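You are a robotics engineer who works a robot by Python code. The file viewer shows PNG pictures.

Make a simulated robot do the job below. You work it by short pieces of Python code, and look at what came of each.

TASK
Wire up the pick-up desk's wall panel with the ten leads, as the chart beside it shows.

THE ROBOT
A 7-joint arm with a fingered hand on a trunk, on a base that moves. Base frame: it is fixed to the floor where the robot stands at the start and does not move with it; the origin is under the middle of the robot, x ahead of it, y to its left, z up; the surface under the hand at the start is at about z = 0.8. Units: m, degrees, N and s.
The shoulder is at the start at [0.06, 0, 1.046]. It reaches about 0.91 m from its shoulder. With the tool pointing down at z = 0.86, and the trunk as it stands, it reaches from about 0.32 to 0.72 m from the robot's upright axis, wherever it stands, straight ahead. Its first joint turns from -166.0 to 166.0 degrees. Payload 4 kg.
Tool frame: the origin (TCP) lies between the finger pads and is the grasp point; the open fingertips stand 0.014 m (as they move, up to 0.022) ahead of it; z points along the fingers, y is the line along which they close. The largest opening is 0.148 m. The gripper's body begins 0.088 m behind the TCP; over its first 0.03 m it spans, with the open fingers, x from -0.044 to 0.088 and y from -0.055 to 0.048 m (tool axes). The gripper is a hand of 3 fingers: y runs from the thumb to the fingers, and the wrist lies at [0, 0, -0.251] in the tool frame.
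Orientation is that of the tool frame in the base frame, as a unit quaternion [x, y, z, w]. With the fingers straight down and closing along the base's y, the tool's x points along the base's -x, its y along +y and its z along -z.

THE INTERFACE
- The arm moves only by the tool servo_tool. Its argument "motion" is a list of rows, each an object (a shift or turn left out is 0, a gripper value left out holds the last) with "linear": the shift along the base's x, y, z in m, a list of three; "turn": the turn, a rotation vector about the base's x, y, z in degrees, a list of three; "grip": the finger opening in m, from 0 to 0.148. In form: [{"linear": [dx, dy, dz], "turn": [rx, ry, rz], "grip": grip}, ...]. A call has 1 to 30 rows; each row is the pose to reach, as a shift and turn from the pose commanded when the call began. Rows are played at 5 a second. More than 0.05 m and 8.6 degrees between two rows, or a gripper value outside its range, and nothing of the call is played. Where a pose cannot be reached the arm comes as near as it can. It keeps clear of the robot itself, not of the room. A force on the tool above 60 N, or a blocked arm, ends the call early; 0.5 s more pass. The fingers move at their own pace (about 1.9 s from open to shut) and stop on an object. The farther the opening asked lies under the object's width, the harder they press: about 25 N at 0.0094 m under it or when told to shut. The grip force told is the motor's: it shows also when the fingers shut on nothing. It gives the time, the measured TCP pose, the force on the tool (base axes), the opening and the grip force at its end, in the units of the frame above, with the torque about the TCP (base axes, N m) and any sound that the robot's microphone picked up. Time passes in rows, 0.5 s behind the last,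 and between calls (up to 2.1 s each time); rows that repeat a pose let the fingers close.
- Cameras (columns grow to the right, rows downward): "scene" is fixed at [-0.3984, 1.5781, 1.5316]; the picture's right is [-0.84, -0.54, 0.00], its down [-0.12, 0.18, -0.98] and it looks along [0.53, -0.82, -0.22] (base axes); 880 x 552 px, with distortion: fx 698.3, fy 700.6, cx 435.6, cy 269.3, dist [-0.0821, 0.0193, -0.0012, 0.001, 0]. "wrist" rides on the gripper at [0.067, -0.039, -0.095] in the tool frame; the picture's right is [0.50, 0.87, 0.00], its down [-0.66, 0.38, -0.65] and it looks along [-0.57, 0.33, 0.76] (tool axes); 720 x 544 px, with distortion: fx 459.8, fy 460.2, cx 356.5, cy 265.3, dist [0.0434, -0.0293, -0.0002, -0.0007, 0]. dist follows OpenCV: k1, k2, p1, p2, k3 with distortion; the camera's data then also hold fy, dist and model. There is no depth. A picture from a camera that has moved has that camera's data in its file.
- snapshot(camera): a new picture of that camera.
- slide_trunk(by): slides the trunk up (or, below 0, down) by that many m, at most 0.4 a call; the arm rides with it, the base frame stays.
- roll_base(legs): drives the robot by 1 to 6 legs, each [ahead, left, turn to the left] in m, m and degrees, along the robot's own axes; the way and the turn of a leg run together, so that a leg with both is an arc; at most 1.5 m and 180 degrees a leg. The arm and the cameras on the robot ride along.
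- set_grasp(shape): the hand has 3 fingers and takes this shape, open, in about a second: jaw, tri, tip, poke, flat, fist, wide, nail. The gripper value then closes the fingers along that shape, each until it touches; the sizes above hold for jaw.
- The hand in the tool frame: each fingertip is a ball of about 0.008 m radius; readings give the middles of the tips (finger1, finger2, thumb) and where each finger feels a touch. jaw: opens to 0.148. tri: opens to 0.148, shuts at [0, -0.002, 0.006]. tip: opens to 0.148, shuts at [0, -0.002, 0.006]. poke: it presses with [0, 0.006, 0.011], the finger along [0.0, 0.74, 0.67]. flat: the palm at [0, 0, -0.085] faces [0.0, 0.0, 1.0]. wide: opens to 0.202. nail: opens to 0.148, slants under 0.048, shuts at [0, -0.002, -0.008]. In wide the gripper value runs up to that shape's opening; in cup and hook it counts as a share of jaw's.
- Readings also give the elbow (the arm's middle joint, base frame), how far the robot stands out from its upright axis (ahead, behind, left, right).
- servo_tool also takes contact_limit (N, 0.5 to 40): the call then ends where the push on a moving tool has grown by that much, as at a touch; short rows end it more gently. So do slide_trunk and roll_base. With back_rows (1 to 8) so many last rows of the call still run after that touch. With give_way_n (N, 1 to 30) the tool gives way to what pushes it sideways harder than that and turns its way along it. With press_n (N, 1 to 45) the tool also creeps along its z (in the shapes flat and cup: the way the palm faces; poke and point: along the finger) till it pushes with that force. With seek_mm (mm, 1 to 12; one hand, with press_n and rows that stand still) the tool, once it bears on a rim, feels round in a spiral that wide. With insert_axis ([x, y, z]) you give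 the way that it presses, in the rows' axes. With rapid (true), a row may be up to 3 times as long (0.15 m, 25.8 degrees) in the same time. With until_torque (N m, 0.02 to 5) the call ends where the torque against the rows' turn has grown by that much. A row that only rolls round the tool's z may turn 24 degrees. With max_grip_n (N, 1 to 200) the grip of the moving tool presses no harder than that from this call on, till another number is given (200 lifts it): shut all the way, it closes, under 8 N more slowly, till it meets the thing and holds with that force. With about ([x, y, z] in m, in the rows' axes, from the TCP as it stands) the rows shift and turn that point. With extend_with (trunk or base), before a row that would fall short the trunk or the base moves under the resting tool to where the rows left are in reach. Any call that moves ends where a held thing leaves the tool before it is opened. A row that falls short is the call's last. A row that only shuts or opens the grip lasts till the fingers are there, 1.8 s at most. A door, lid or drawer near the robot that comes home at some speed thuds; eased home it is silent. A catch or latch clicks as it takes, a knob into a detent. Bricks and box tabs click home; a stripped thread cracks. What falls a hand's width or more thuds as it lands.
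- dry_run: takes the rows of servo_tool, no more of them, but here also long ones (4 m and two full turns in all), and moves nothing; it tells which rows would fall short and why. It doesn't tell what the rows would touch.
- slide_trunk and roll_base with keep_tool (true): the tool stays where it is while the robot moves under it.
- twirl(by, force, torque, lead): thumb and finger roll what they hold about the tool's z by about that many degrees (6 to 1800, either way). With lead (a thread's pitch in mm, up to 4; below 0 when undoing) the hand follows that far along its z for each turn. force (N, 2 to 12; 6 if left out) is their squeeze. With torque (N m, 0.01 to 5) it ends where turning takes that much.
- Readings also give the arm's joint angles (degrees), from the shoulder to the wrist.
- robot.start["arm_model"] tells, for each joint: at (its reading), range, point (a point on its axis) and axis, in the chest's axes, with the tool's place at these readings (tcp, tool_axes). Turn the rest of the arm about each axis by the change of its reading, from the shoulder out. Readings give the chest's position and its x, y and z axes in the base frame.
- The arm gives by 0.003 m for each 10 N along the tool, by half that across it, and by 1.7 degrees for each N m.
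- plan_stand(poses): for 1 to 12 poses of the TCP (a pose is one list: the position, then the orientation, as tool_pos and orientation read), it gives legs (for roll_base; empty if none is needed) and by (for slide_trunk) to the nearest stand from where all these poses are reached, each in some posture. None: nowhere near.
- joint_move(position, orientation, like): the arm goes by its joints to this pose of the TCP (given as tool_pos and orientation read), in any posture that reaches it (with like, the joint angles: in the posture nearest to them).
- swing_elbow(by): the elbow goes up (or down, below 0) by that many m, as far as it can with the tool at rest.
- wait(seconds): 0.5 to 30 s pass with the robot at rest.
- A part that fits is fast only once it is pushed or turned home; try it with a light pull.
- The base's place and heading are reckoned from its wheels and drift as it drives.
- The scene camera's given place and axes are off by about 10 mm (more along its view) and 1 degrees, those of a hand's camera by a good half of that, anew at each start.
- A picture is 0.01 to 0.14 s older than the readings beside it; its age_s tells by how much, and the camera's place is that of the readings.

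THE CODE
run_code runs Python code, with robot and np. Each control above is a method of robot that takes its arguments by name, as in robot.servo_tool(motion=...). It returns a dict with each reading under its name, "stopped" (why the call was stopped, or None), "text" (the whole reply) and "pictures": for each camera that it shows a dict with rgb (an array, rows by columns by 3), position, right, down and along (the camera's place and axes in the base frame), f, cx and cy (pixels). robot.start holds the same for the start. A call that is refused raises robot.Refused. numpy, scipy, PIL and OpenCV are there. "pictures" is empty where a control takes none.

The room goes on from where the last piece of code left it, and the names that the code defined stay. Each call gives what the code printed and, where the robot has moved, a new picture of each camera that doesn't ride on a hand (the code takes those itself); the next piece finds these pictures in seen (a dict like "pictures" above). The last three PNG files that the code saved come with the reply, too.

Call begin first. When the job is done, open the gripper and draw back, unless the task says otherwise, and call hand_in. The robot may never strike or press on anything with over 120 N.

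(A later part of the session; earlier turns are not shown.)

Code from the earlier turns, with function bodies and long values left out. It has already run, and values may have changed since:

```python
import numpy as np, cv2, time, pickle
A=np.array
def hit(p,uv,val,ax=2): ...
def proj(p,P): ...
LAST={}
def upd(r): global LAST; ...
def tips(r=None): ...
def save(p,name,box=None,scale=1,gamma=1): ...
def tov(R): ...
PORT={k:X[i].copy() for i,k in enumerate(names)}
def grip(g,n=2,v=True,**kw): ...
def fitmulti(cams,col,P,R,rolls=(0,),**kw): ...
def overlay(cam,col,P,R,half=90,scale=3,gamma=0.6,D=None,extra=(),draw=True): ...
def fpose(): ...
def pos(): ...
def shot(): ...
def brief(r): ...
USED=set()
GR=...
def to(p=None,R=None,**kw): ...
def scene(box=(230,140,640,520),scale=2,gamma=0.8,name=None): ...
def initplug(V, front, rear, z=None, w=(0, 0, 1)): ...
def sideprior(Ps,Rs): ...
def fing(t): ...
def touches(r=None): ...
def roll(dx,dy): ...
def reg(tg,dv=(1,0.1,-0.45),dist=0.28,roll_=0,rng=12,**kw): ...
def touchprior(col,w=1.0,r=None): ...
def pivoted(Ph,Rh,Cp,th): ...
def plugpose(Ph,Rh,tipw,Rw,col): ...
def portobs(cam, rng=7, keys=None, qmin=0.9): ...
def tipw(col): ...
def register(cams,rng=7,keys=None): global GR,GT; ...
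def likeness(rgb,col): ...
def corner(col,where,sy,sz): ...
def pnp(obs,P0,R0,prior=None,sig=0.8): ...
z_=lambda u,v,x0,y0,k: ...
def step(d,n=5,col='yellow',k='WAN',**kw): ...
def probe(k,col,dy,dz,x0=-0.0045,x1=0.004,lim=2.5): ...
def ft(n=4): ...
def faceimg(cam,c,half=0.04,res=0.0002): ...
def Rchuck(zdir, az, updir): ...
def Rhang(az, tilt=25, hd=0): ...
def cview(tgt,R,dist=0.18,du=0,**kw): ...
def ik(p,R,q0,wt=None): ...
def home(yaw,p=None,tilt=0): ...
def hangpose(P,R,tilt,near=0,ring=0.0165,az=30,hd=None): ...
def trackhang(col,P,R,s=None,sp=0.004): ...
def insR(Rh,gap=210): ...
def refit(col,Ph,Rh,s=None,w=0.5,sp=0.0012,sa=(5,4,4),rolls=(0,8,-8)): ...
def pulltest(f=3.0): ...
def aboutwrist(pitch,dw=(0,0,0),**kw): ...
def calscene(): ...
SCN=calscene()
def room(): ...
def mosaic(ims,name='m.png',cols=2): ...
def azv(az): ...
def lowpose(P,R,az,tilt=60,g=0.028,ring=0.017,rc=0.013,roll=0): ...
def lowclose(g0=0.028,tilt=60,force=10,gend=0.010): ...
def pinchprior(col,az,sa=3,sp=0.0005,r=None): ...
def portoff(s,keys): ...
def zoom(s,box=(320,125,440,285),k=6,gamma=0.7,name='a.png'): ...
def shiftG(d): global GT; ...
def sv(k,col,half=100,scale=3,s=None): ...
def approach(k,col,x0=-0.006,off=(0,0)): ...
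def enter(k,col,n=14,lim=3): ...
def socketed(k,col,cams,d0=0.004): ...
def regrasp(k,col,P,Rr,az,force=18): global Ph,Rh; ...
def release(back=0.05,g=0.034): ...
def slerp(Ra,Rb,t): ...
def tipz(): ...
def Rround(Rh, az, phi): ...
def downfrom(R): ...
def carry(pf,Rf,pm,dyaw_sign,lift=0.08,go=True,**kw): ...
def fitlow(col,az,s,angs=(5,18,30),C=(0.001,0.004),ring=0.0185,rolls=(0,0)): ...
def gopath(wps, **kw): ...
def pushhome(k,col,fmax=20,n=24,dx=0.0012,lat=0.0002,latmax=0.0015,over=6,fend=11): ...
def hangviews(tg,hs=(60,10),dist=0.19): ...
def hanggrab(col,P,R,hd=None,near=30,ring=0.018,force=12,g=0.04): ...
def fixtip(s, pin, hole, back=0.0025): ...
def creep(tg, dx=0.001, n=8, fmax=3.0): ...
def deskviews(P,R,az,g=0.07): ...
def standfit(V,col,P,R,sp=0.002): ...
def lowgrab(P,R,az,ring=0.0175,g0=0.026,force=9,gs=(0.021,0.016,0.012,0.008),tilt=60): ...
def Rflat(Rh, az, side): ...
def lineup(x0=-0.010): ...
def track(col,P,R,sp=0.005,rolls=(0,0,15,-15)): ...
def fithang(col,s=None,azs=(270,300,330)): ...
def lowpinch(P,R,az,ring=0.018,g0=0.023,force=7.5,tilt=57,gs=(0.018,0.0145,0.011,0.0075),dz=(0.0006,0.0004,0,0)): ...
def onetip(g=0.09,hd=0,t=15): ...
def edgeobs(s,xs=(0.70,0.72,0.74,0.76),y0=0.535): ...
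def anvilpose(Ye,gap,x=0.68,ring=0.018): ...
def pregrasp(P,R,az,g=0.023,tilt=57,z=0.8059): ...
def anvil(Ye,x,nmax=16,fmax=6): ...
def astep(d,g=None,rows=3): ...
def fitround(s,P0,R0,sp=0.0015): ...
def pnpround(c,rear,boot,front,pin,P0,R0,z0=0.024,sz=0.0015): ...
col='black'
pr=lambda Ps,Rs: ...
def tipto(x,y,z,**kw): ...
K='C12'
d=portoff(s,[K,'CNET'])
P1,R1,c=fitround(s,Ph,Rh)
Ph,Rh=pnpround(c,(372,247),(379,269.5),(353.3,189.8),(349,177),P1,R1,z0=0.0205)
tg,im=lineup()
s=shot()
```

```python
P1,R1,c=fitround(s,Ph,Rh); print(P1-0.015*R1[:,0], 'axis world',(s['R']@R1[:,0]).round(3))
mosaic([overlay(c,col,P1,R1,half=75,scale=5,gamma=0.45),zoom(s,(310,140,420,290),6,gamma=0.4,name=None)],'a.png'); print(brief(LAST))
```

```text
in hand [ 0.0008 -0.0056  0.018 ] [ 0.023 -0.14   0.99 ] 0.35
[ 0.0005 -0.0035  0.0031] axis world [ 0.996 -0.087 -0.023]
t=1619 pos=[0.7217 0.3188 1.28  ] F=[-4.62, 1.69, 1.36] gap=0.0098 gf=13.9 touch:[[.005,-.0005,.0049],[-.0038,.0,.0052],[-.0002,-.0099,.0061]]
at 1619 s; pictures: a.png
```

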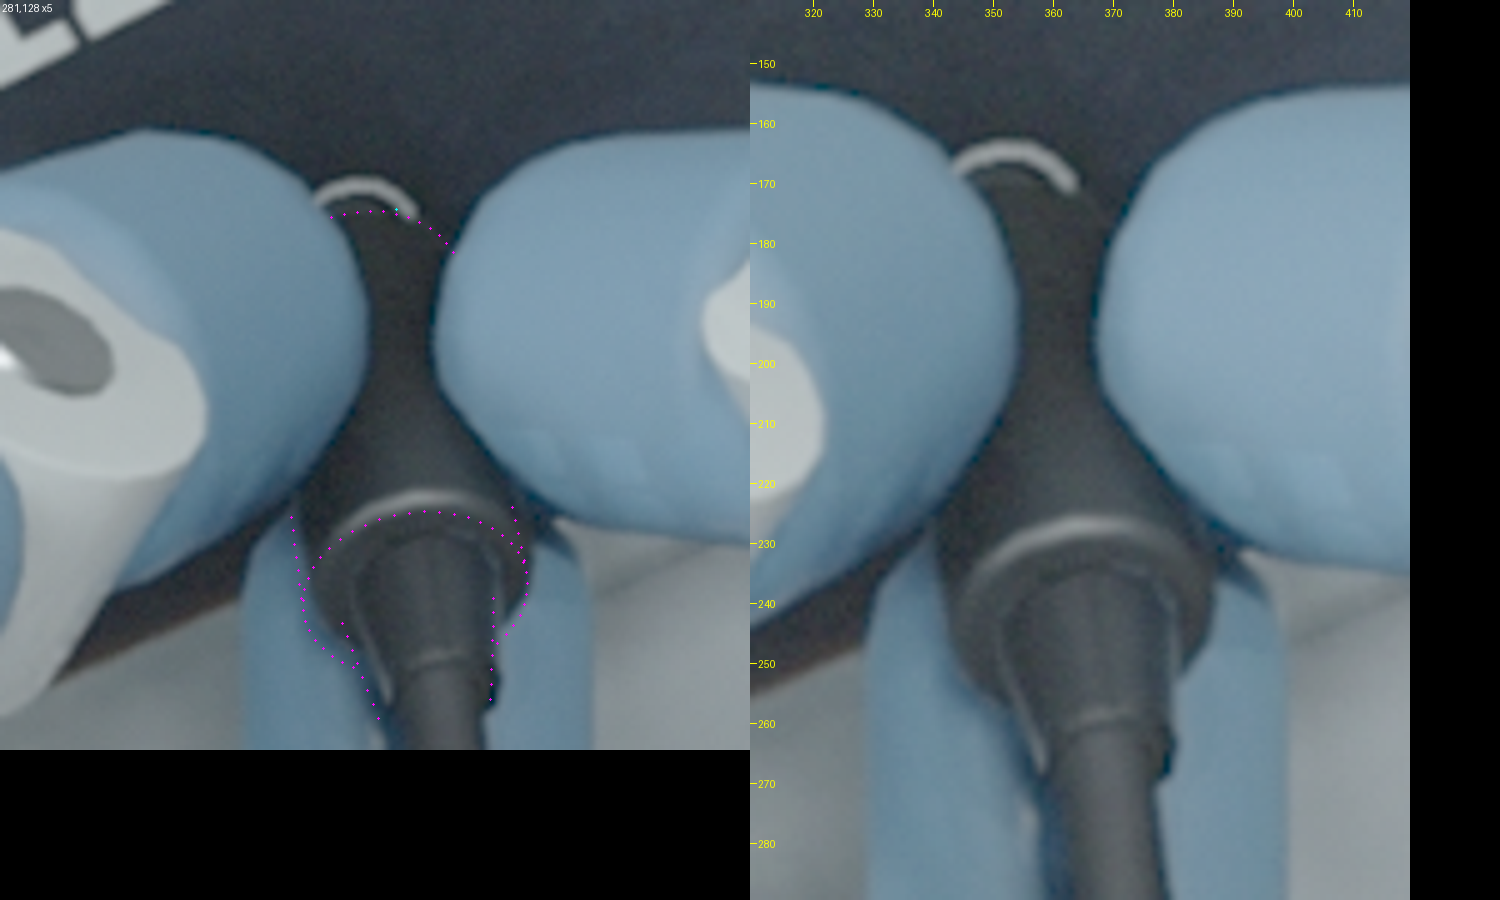

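```python
grip(0,n=1,max_grip_n=15); ok=pushhome(K,col,fmax=15,n=16,over=5,fend=12); print(ok)
s=shot(); zoom(s,(290,120,440,290),5,gamma=0.5)
```

```text
t=1620 pos=[0.7214 0.3196 1.2807] F=[-5.06, 1.51, 1.3] gap=0.0087 gf=15.3 touch:[[.0055,-.0002,.0042],[-.0039,-.001,.0045],[.0005,-.0104,.0061]]
5.0:7(1.3,0.5) | 4.9:8(1.9,0.6) | 5.3:9(1.2,0.3) | 5.8:10(1.0,0.4) | 6.1:13(1.5,-0.4) | 6.4:14(1.3,-1.9) | 9.5:11(0.8,-0.9) heard: snap | 10.0:13(0.1,-1.5)
t=1626 pos=[0.728  0.3197 1.2797] F=[-12.65, 0.08, -1.53] gap=0.0093 gf=14.9 touch:[[.0047,.0,.0049],[-.0035,.0004,.0047],[-.0003,-.0088,.0065]]
True
at 1626 s; pictures: scene, a.png
```

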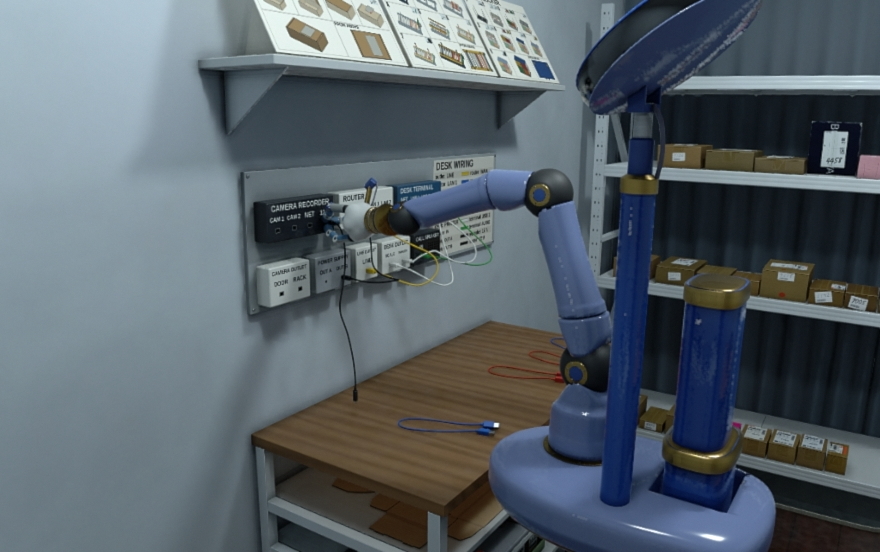

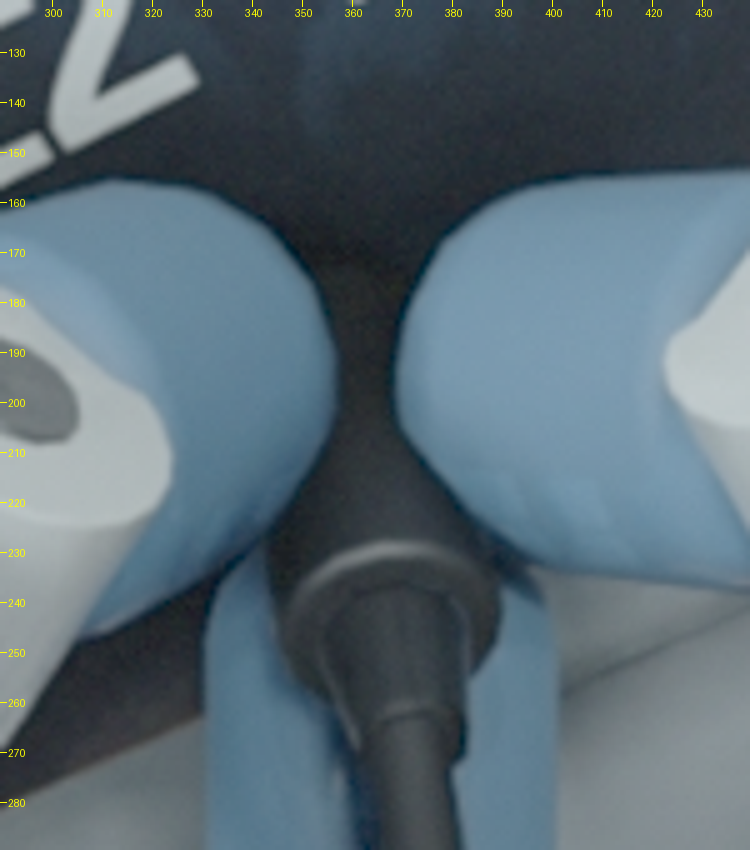

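```python
pulltest(2.0); release(back=0.035,g=0.05); USED.add(K)
s=shot(); mosaic([save(s,None,None,1,0.7),scene((290,170,450,430),2.6)],'a.png')
```

```text
pull -0.5:-7.8 | -0.3:-3.9 | -0.6:-0.7 | -0.1:1.2 | -0.3:4.6
t=1634 pos=[0.6919 0.3194 1.2785] F=[-0.3, -0.3, -0.7] gap=0.0503 gf=0.1
at 1634 s; pictures: scene, a.png
```

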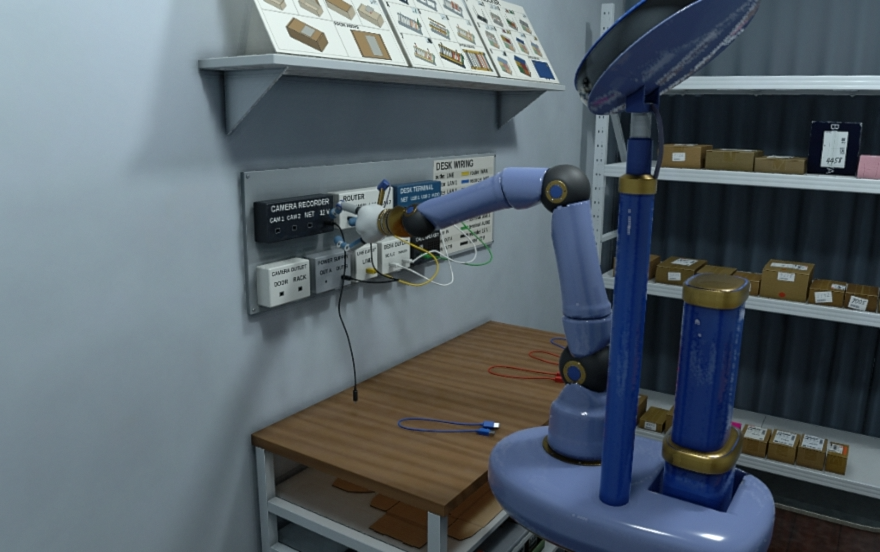

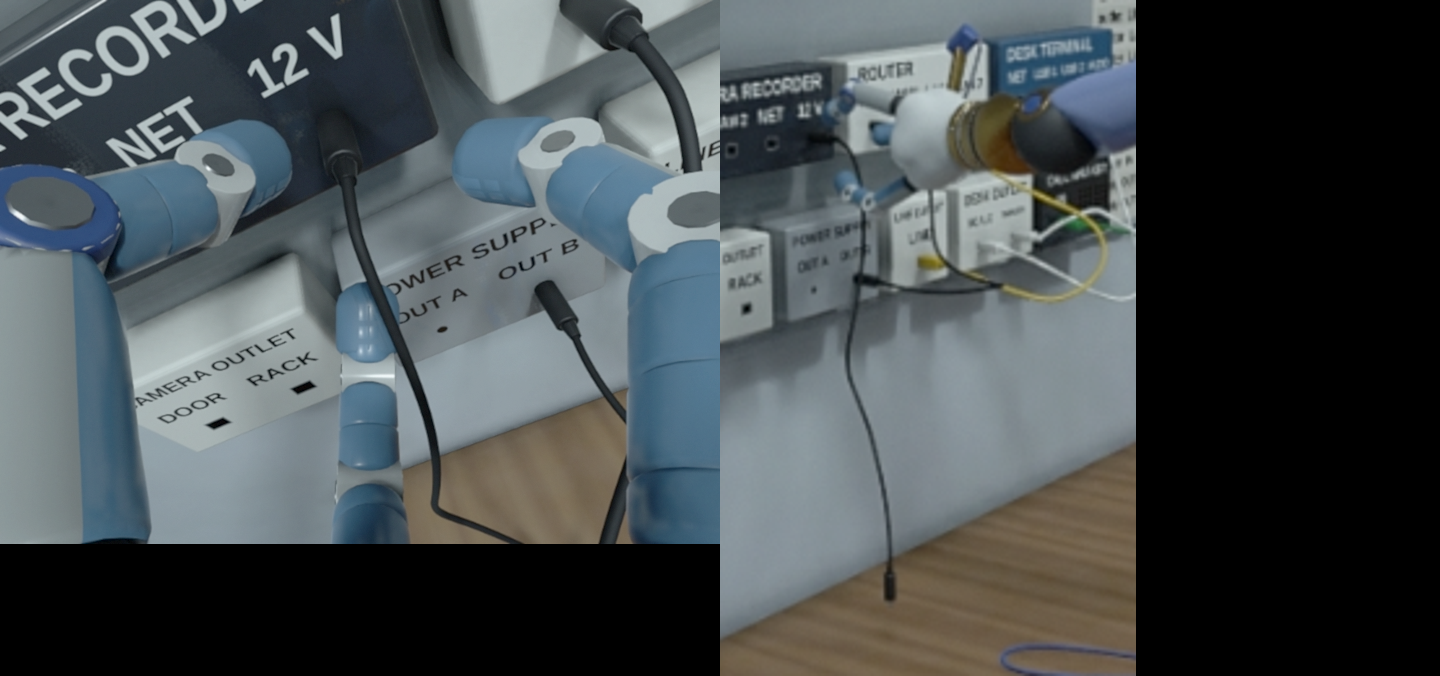

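```python
to(pos()+[-0.06,0.03,0.005],step=0.008,contact_limit=2.5,check=None,v=True)
to(pos()+[-0.05,0.06,0.0],step=0.02,check=None,v=True)
r=aboutwrist(70,dw=(0.05,0.0,0.02),v=True,check=None); print(LAST['joint angles'])
home(0,p=[0.44,0.40,1.0])
for z in (0.84,0.85,0.86): print(hit(SCN,(355.5,396),z).round(3))
```

```text
t=1637 pos=[0.6322 0.3497 1.2849] F=[-0.1, 0.0, 0.7] gap=0.0503 gf=0.0
t=1638 pos=[0.5833 0.4074 1.2837] F=[0.6, 0.1, 0.0] gap=0.0503 gf=0.2
t=1642 pos=[0.4353 0.4093 1.0978] F=[0.2, 1.1, -0.7] gap=0.0503 gf=0.1
[-56.5, -3.4, -35.6, 110.4, 164.8, -65.4, -8.5]
t=1646 pos=[0.4415 0.3991 1.    ] F=[-0.7, 0.6, -0.2] gap=0.0503 gf=0.0 [-9.9, 9.0, 0.0, 113.4, 0.1, 57.6, -81.2]
[0.686 0.29  0.84 ]
[0.67  0.308 0.85 ]
[0.655 0.326 0.86 ]
at 1646 s; pictures: scene
```

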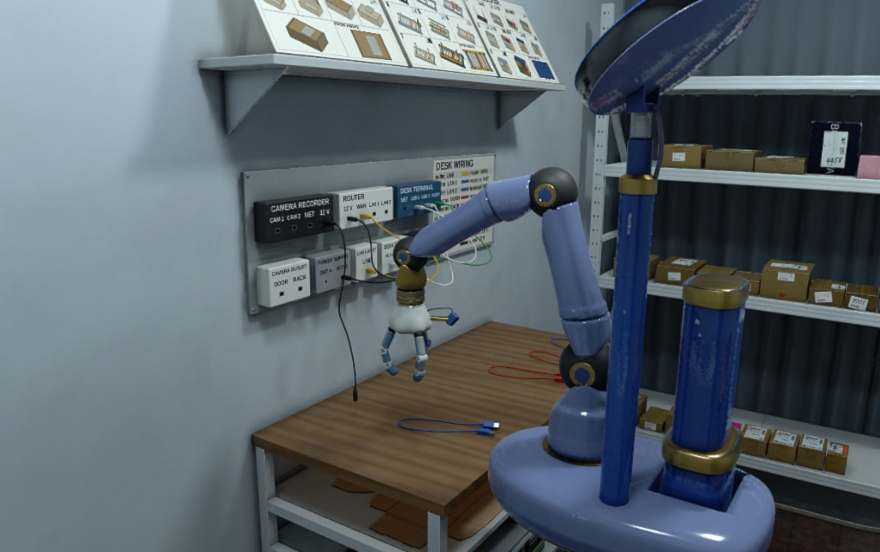

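```python
tg=A([0.67,0.308,0.85])
V=[cview(tg,Rhang(30,38,h),0.215,grip=0.09) for h in (-55,-5)]
print(LAST['joint angles'])
mosaic([zoom(v,(260,170,460,370),4,name=None) for v in V],'a.png')
```

```text
[-38.1, 46.9, -58.9, 121.7, -65.6, -37.2, -37.5]
at 1650 s; pictures: scene, a.png
```

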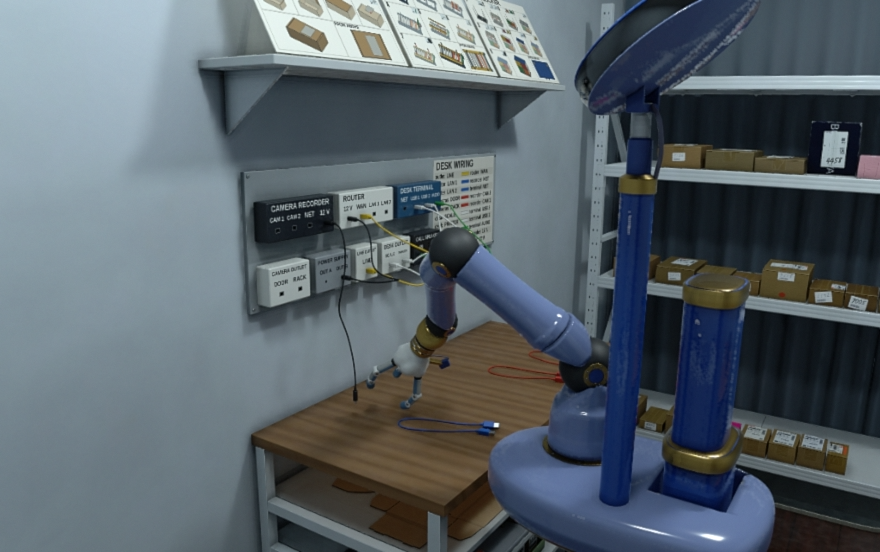

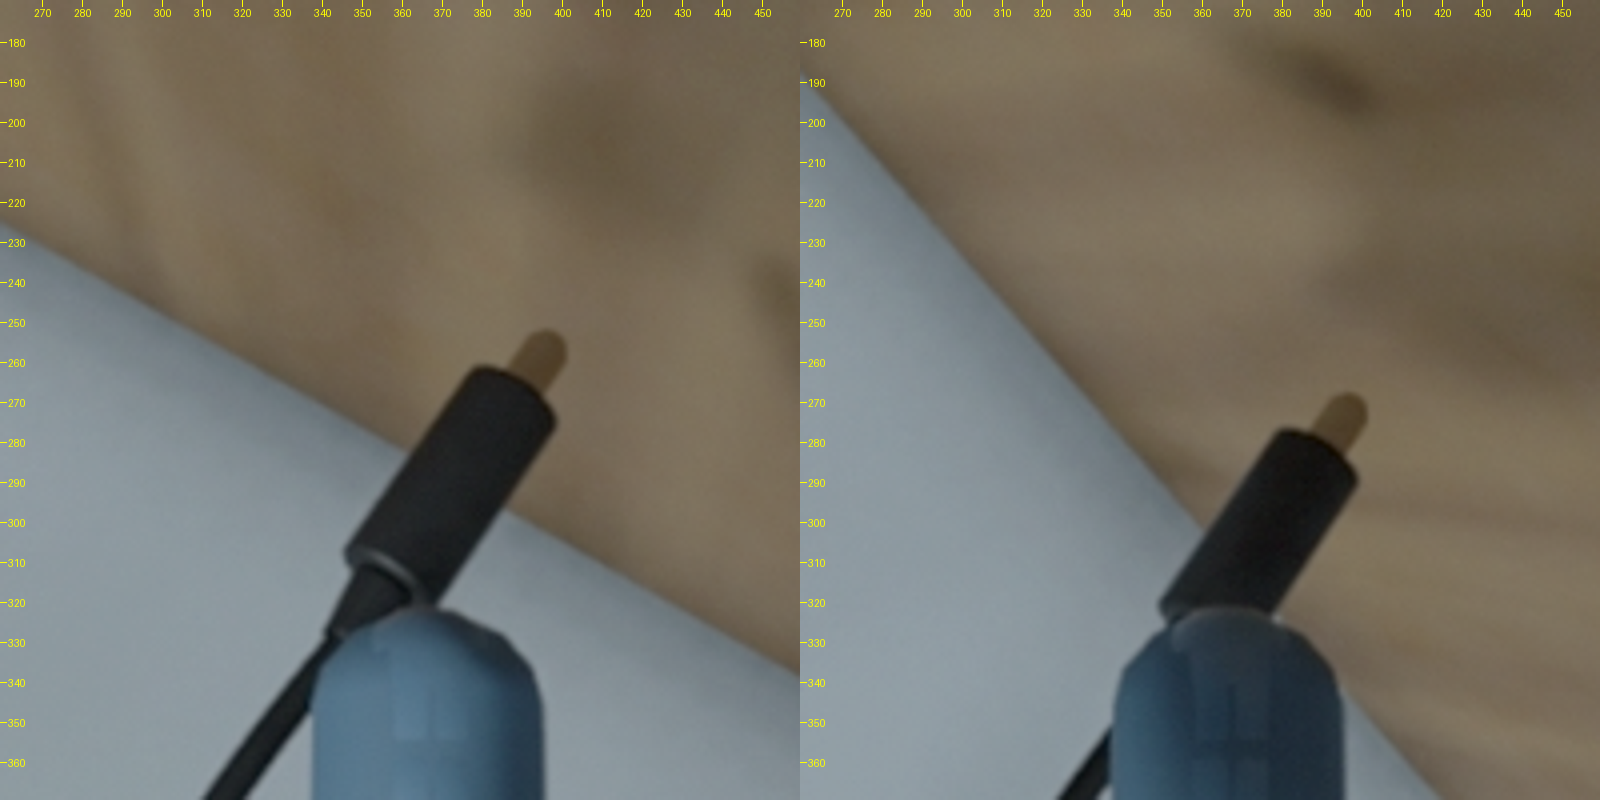

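```python
P,R=initplug(V,[(388,269),(389.2,284)],[(355.8,314.5),(359,327)],w=(1,0,0)); print(P,R[:,0])
P,R,s_,n_=fitmulti(V,col,P,R,rolls=(0,0),sp=0.001,sa=(2,2,2)); print(P,R[:,0],s_/n_)
ims=[overlay(v,col,P,R,half=60,scale=4) for v in V]
pg,Rg,h=hangpose(P,R,26,hd=-40,ring=0.018)
hv_=A([np.cos(np.radians(-40)),np.sin(np.radians(-40)),0])
to(pg-0.06*hv_+[0,0,0.004],Rg,step=0.02,astep=6,grip=0.045,hold=1,check=None); print(LAST['joint angles'],LAST['elbow'])
im=hanggrab(col,P,R,hd=-40,force=14); print(tips().round(4).tolist())
s=shot(); Ph0=s['R'].T@(P-s['P']); Rh0=s['R'].T@R
P1,R1,c=fitround(s,Ph0,Rh0); print(P1-0.018*R1[:,0])
mosaic(ims+[im,overlay(c,col,P1,R1,half=80,scale=4)],'a.png',4)
```

```text
[0.6599 0.3239 0.8481] [-0.0206  0.0201 -0.9996]
[0.6597 0.3237 0.8487] [-0.0031 -0.0102 -0.9999] 0.5958806262843641
[-58.4, 62.7, -70.6, 101.3, -119.3, -41.8, 68.6] [0.2646, 0.5722, 1.2099]
shift [-0.1  0.5 -0.8] 0.47
t=1656 pos=[0.6584 0.3254 0.8715] F=[0.06, 0.0, 0.05] gap=0.0085 gf=9.4 touch:[[.0024,.0025,.0071],[-.0082,.0044,.005],[-.0021,-.0064,.005]]
[[0.0076, 0.0042, 0.0045], [-0.0112, 0.0069, 0.0049], [0.0001, -0.0108, 0.0052]]
in hand [0.001  0.0035 0.0277] [0.185 0.127 0.974] 0.36
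[-0.0024  0.0013  0.0102]
at 1656 s; pictures: scene, a.png
```

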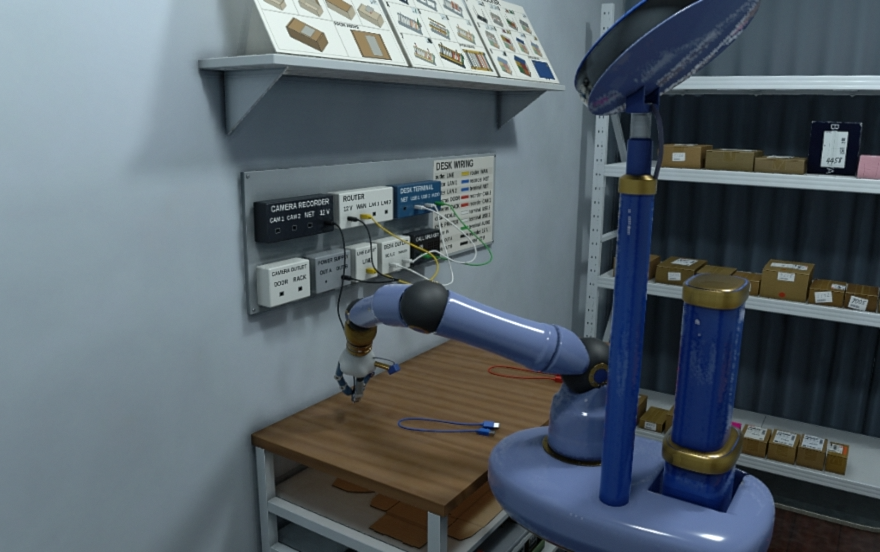

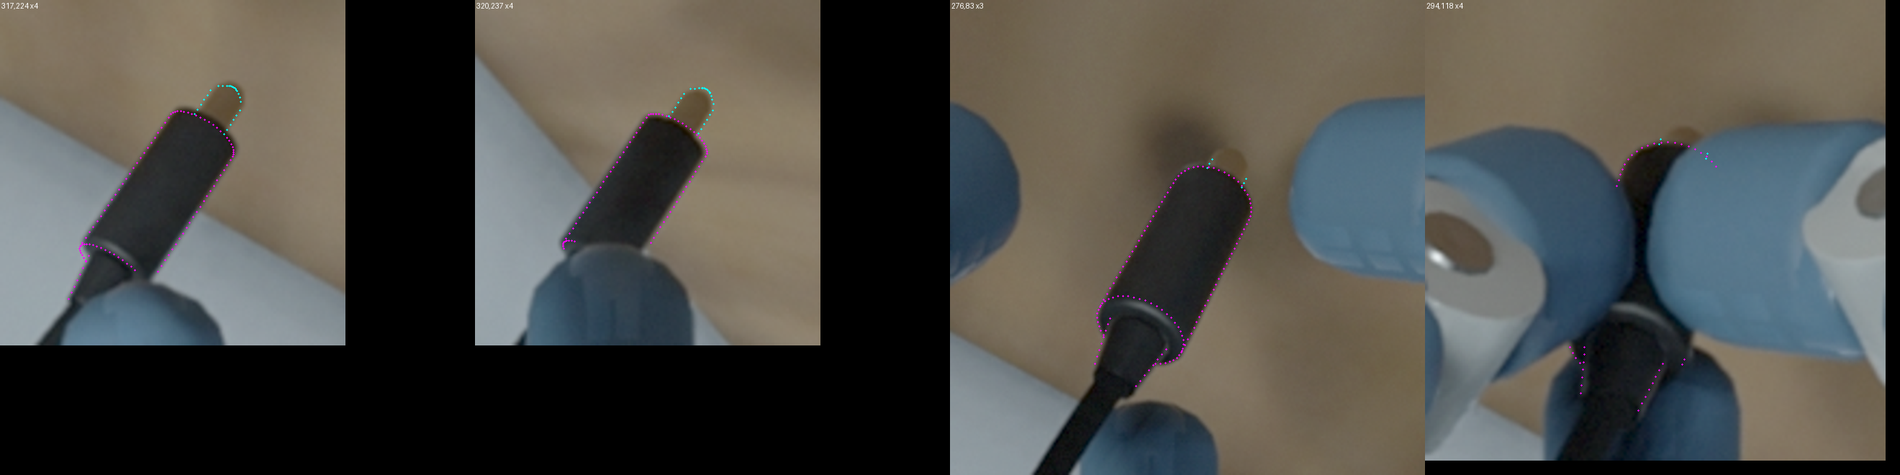

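```python
grip(0,n=2,max_grip_n=14)
K='OUTA'; Ph,Rh=P1,R1; Rw=Rround(Rh,210,35)@Rh
pf,Rf=plugpose(Ph,Rh,PORT[K]+[-0.04,0.01,-0.005],Rw,col); p0,R0=fpose()
wps=[(A([0.655,0.34,0.92]),slerp(R0,Rf,0.25)),(A([0.655,0.35,0.99]),slerp(R0,Rf,0.6)),(A([0.66,0.35,1.07]),slerp(R0,Rf,0.9)),(pf,Rf)]
q=LAST['joint angles']; print(q)
for p_,R_ in wps: q,e=ik(p_,R_,q); print(q.round(0),round(e,2),(p_-0.251*R_[:,2]).round(3))
print(robot.dry_run(motion=[{'linear':(GR.T@(p_-p0)).tolist(),'turn':(GR.T@tov(R_@R0.T)).tolist()} for p_,R_ in wps])['text'])
```

```text
t=1656 pos=[0.6584 0.3254 0.8715] F=[0.35, 0.05, -0.2] gap=0.0085 gf=9.7 touch:[[.0031,.0027,.0068],[-.0082,.004,.0056],[-.002,-.0065,.0051]]
[-47.8, 65.6, -68.5, 90.9, -119.0, -44.6, 67.2]
[-58.  55. -68. 110. -89. -22.  39.] 0.0 [0.497 0.404 1.105]
[-67.  57. -72. 125. -11. -34. -26.] 0.01 [0.426 0.401 1.08 ]
[-67.  62. -73. 129.  15. -54. -35.] 0.0 [0.412 0.39  1.06 ]
[-62.  57. -73. 126.  16. -60. -40.] 0.0 [0.426 0.367 1.083]
every row is in reach
fingertips at the last pose, as now bent (base frame): [[0.681, 0.321, 1.119], [0.678, 0.323, 1.139], [0.677, 0.306, 1.126]]
at 1656 s; pictures: scene
```

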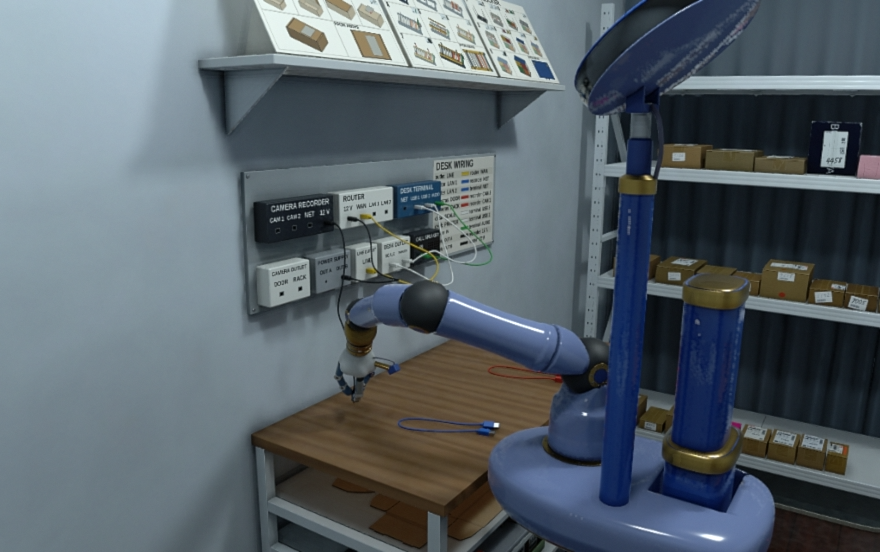

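```python
gopath(wps,step=0.012,astep=4,hold=3,check=None,v=True); print(LAST['joint angles'],tips().round(4).tolist())
s=shot(); P1,R1,c=fitround(s,Ph,Rh); print(P1-0.018*R1[:,0])
mosaic([overlay(c,col,P1,R1,half=80,scale=4),zoom(s,(310,130,420,270),5,name=None),save(s,None,None,1,0.7)],'a.png',3)
```

```text
t=1662 pos=[0.6711 0.3316 1.1272] F=[0.1, 0.04, 0.19] gap=0.0079 gf=13.8 touch:[[.0031,.0028,.0055],[-.0083,.0032,.0056],[-.002,-.0045,.0049]]
[-66.6, 86.1, -90.1, 126.2, 11.4, -53.3, -4.8] [[0.0067, 0.0046, 0.0047], [-0.0122, 0.0055, 0.0052], [0.0004, -0.0105, 0.005]]
in hand [-0.0018  0.0043  0.0295] [0.034 0.143 0.989] 0.55
[-0.0025  0.0017  0.0117]
at 1662 s; pictures: scene, a.png
```

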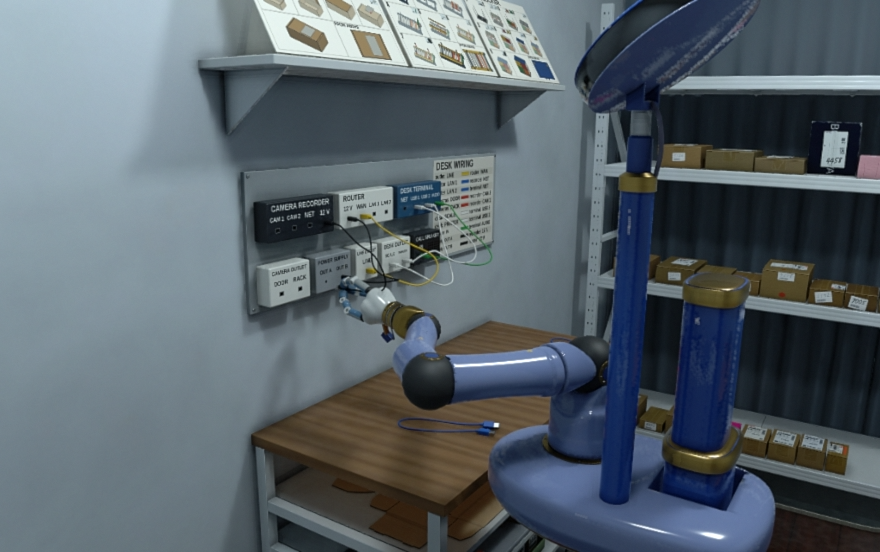

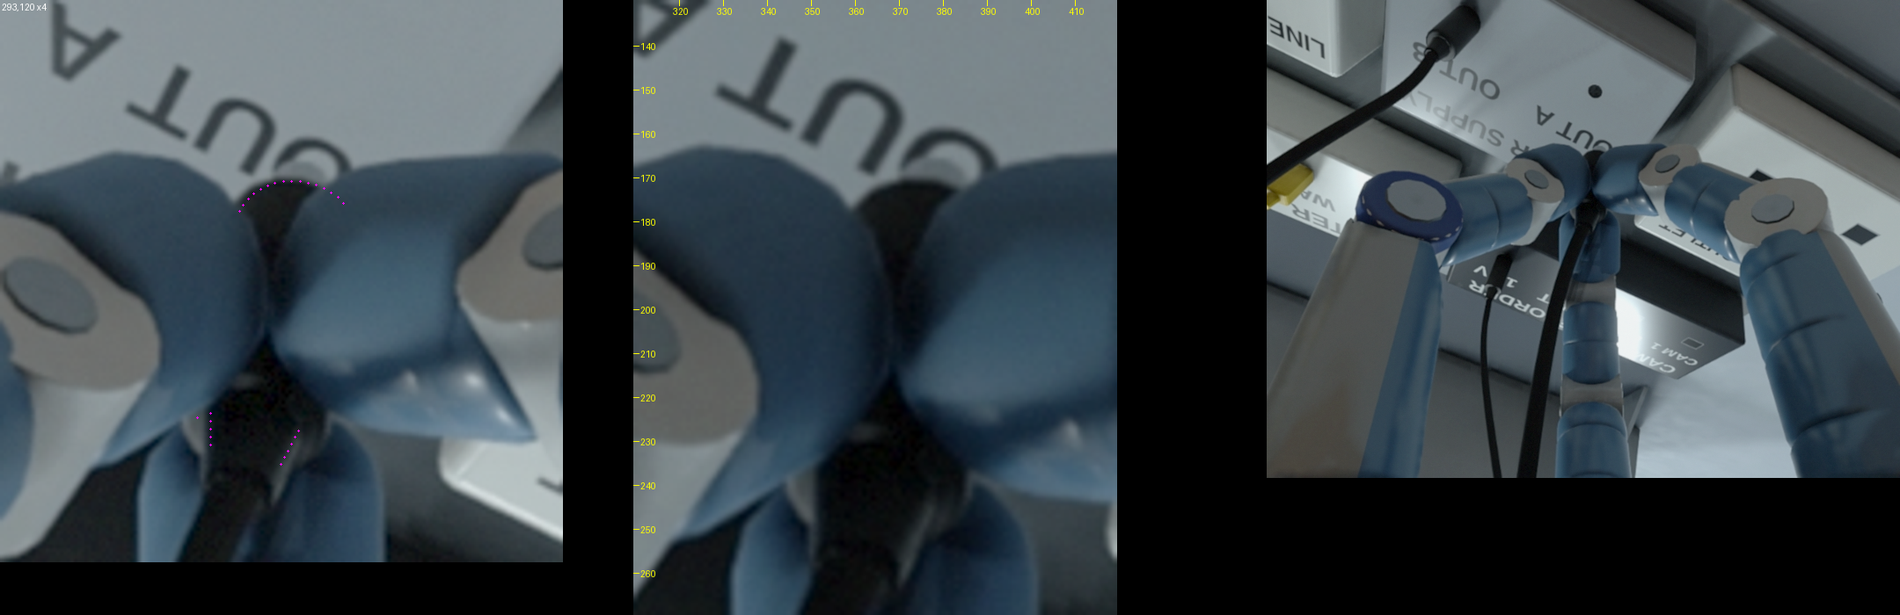

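```python
P2,R2=pnpround(c,(365.5,238),(361,259),(374,186),(376.5,174),P1,R1,z0=0.027)
print(P2-0.021*R2[:,0])
mosaic([overlay(c,col,P2,R2,half=70,scale=6,gamma=0.45),zoom(s,(320,150,420,280),7,gamma=0.45,name=None)],'a.png'); print(portoff(s,[K]))
```

```text
pnp res [-0.5  0.7  0.5 -0.5  0.3 -0.1 -0.1 -0.1]
[-0.0005  0.0026  0.027 ] [0.108 0.081 0.991]
[-0.0028  0.0009  0.0062]
port offsets {'OUTA': array([0.6, 1. ])}
{'OUTA': array([0.    , 0.0006, 0.001 ])}
at 1662 s; pictures: a.png
```

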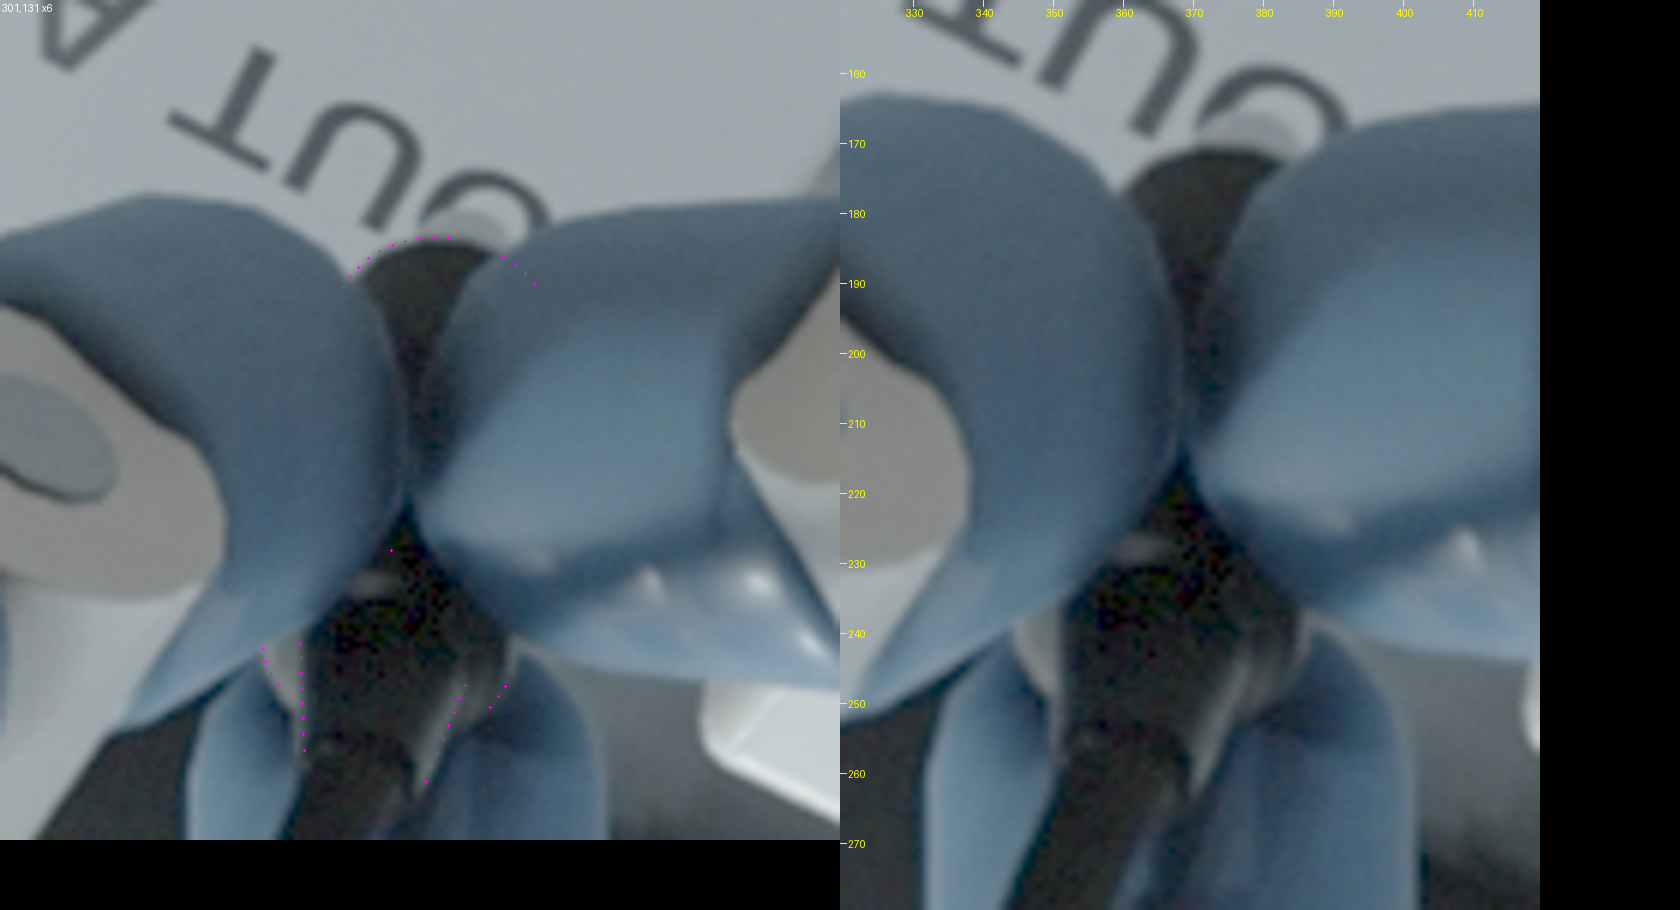

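```python
Ph,Rh=P2,R2; Rw=Rround(Rh,210,35)@Rh
tg,im=lineup(); creep(tg,n=12,fmax=3.5)
s=shot(); mosaic([im,sv(K,col,half=75,scale=5,s=s)],'a.png'); print(((tipw(col)-PORT[K])*1000).round(1),brief(LAST))
```

```text
tip-port [-9.8  0.1  0.1]
port offsets {}
-2.6,-0.4,-0.3:0.0 | -0.9,-0.6,-0.7:-0.2 | -0.6,-0.9,0.4:-0.2 | -0.3,0.3,-0.6:-0.0 | 0.5,0.4,0.0:0.3 | 1.8,1.4,1.2:1.3 | 2.4,0.8,-0.4:2.6 | 2.7,0.5,-0.4:2.6 | 3.9,0.7,0.2:3.8
[3.9 0.7 0.2] t=1677 pos=[0.7154 0.3214 1.1321] F=[-3.8, -0.33, -0.44] gap=0.0084 gf=13.4 touch:[[.0029,.0033,.006],[-.0082,.0031,.0051],[-.0023,-.0051,.005]]
at 1677 s; pictures: scene, a.png
```

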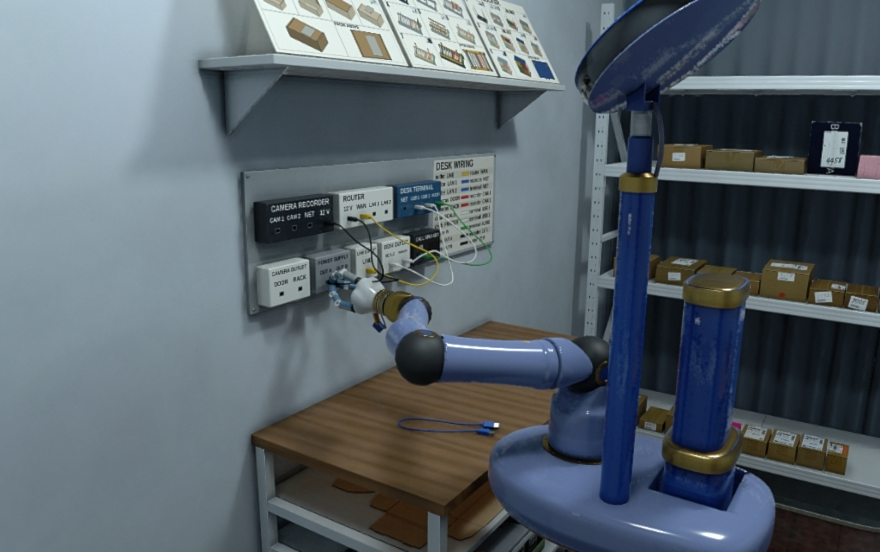

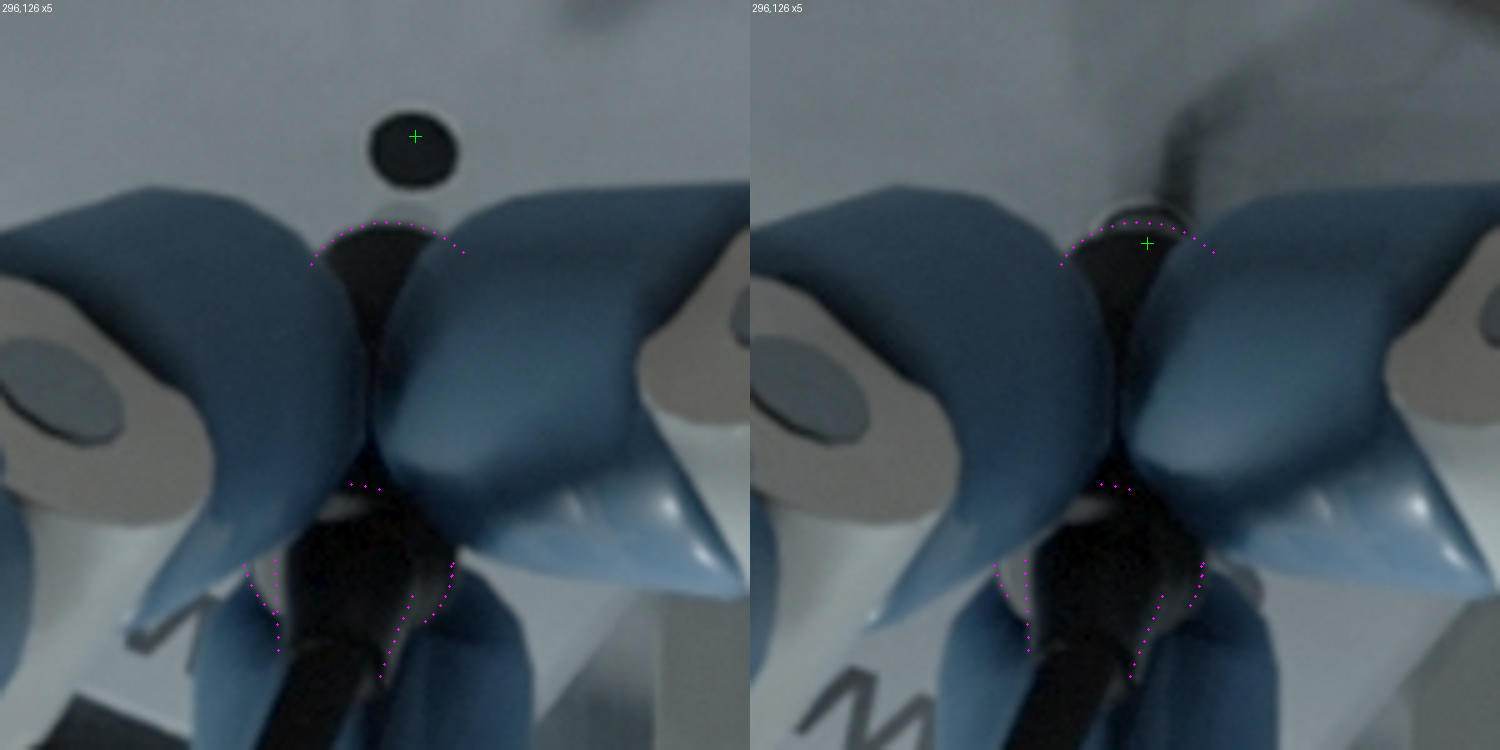

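```python
grip(0,n=1,max_grip_n=15); ok=pushhome(K,col,fmax=15,n=16,over=5,fend=12); print(ok)
if ok:
    pulltest(2.0); release(back=0.03,g=0.045); USED.add(K)
s=shot(); mosaic([save(s,None,None,1,0.7),scene((290,190,450,350),4)],'a.png')
```

```text
t=1677 pos=[0.7155 0.3214 1.1321] F=[-3.87, 0.01, -0.91] gap=0.0087 gf=14.8 touch:[[.0031,.003,.0062],[-.0079,.0033,.0049],[-.0024,-.0053,.0054]]
4.3:5(-0.5,-0.9) | 4.6:6(-0.7,-0.4) | 5.2:7(-0.6,-1.0) | 5.6:9(-0.0,-0.7) | 6.2:10(0.0,-1.4) | 6.6:11(-0.1,-1.6) | 9.0:9(0.0,-0.5) | 10.8:9(-0.1,-0.2) heard: snap | 10.8:11(-0.2,-1.3) | 10.6:11(-0.1,-0.2) | 10.8:13(0.2,-0.0)
t=1689 pos=[0.7223 0.3202 1.1319] F=[-13.49, 0.24, -0.01] gap=0.0093 gf=14.4 touch:[[.0029,.0032,.0071],[-.0078,.0029,.0048],[-.0021,-.0052,.0051]]
True
pull -0.0:-9.2 | -0.2:-4.7 | -0.5:-1.1 | -0.7:0.8 | -0.9:2.4
t=1699 pos=[0.6915 0.3219 1.1312] F=[0.2, 0.6, -0.9] gap=0.0465 gf=0.0
at 1699 s; pictures: scene, a.png
```

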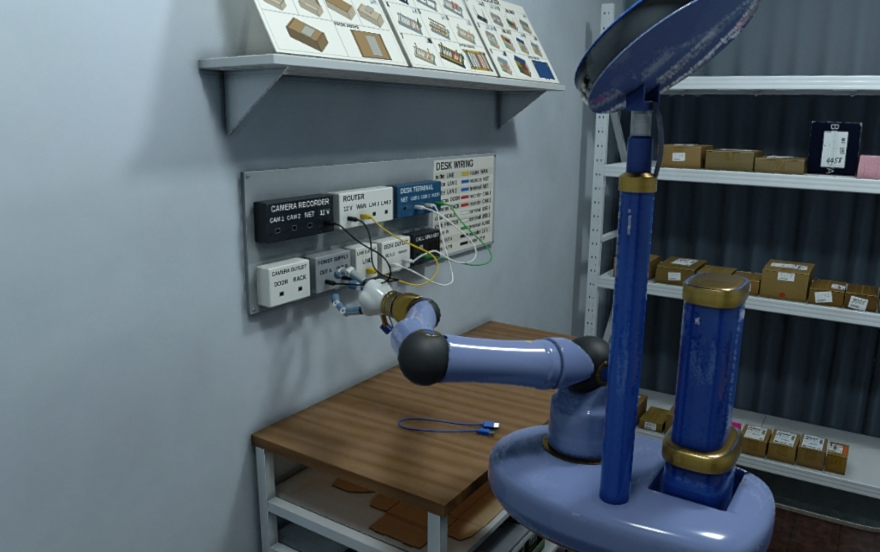

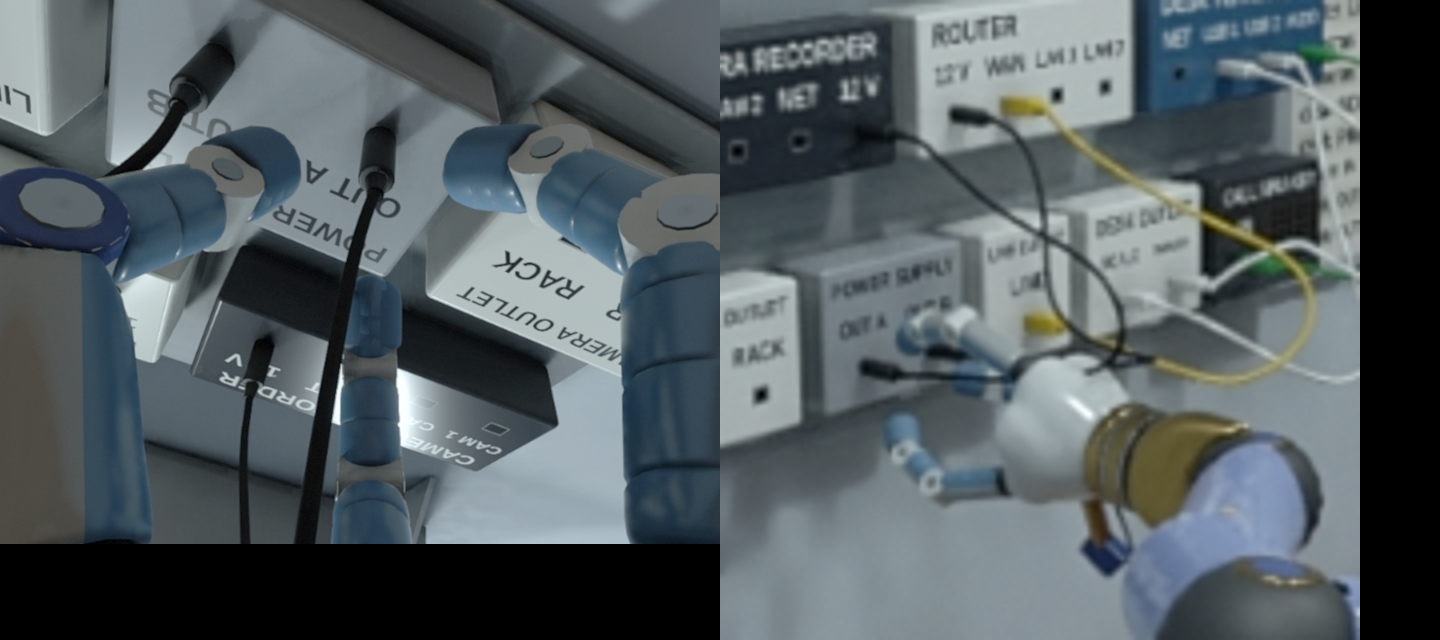

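```python
r=to(pos()+[-0.03,0.008,-0.012],step=0.006,contact_limit=2.5,check=None,v=True)
r=upd(robot.roll_base(legs=[[-0.08,0.0,0]],contact_limit=3)); print(brief(r), r['stopped'])
r=to(pos()+[-0.01,0.04,-0.03],step=0.008,contact_limit=2.5,check=None,v=True)
s=shot(); mosaic([save(s,None,None,1,0.7),scene((290,190,470,360),4)],'a.png')
```

```text
t=1701 pos=[0.6617 0.3302 1.1196] F=[0.0, -0.2, -0.6] gap=0.0465 gf=0.1
t=1703 pos=[0.58   0.3306 1.1191] F=[0.6, 0.4, 0.3] gap=0.0465 gf=0.0 None
t=1705 pos=[0.5704 0.3705 1.0881] F=[0.7, 1.0, -0.4] gap=0.0465 gf=0.1
at 1705 s; pictures: scene, a.png
```

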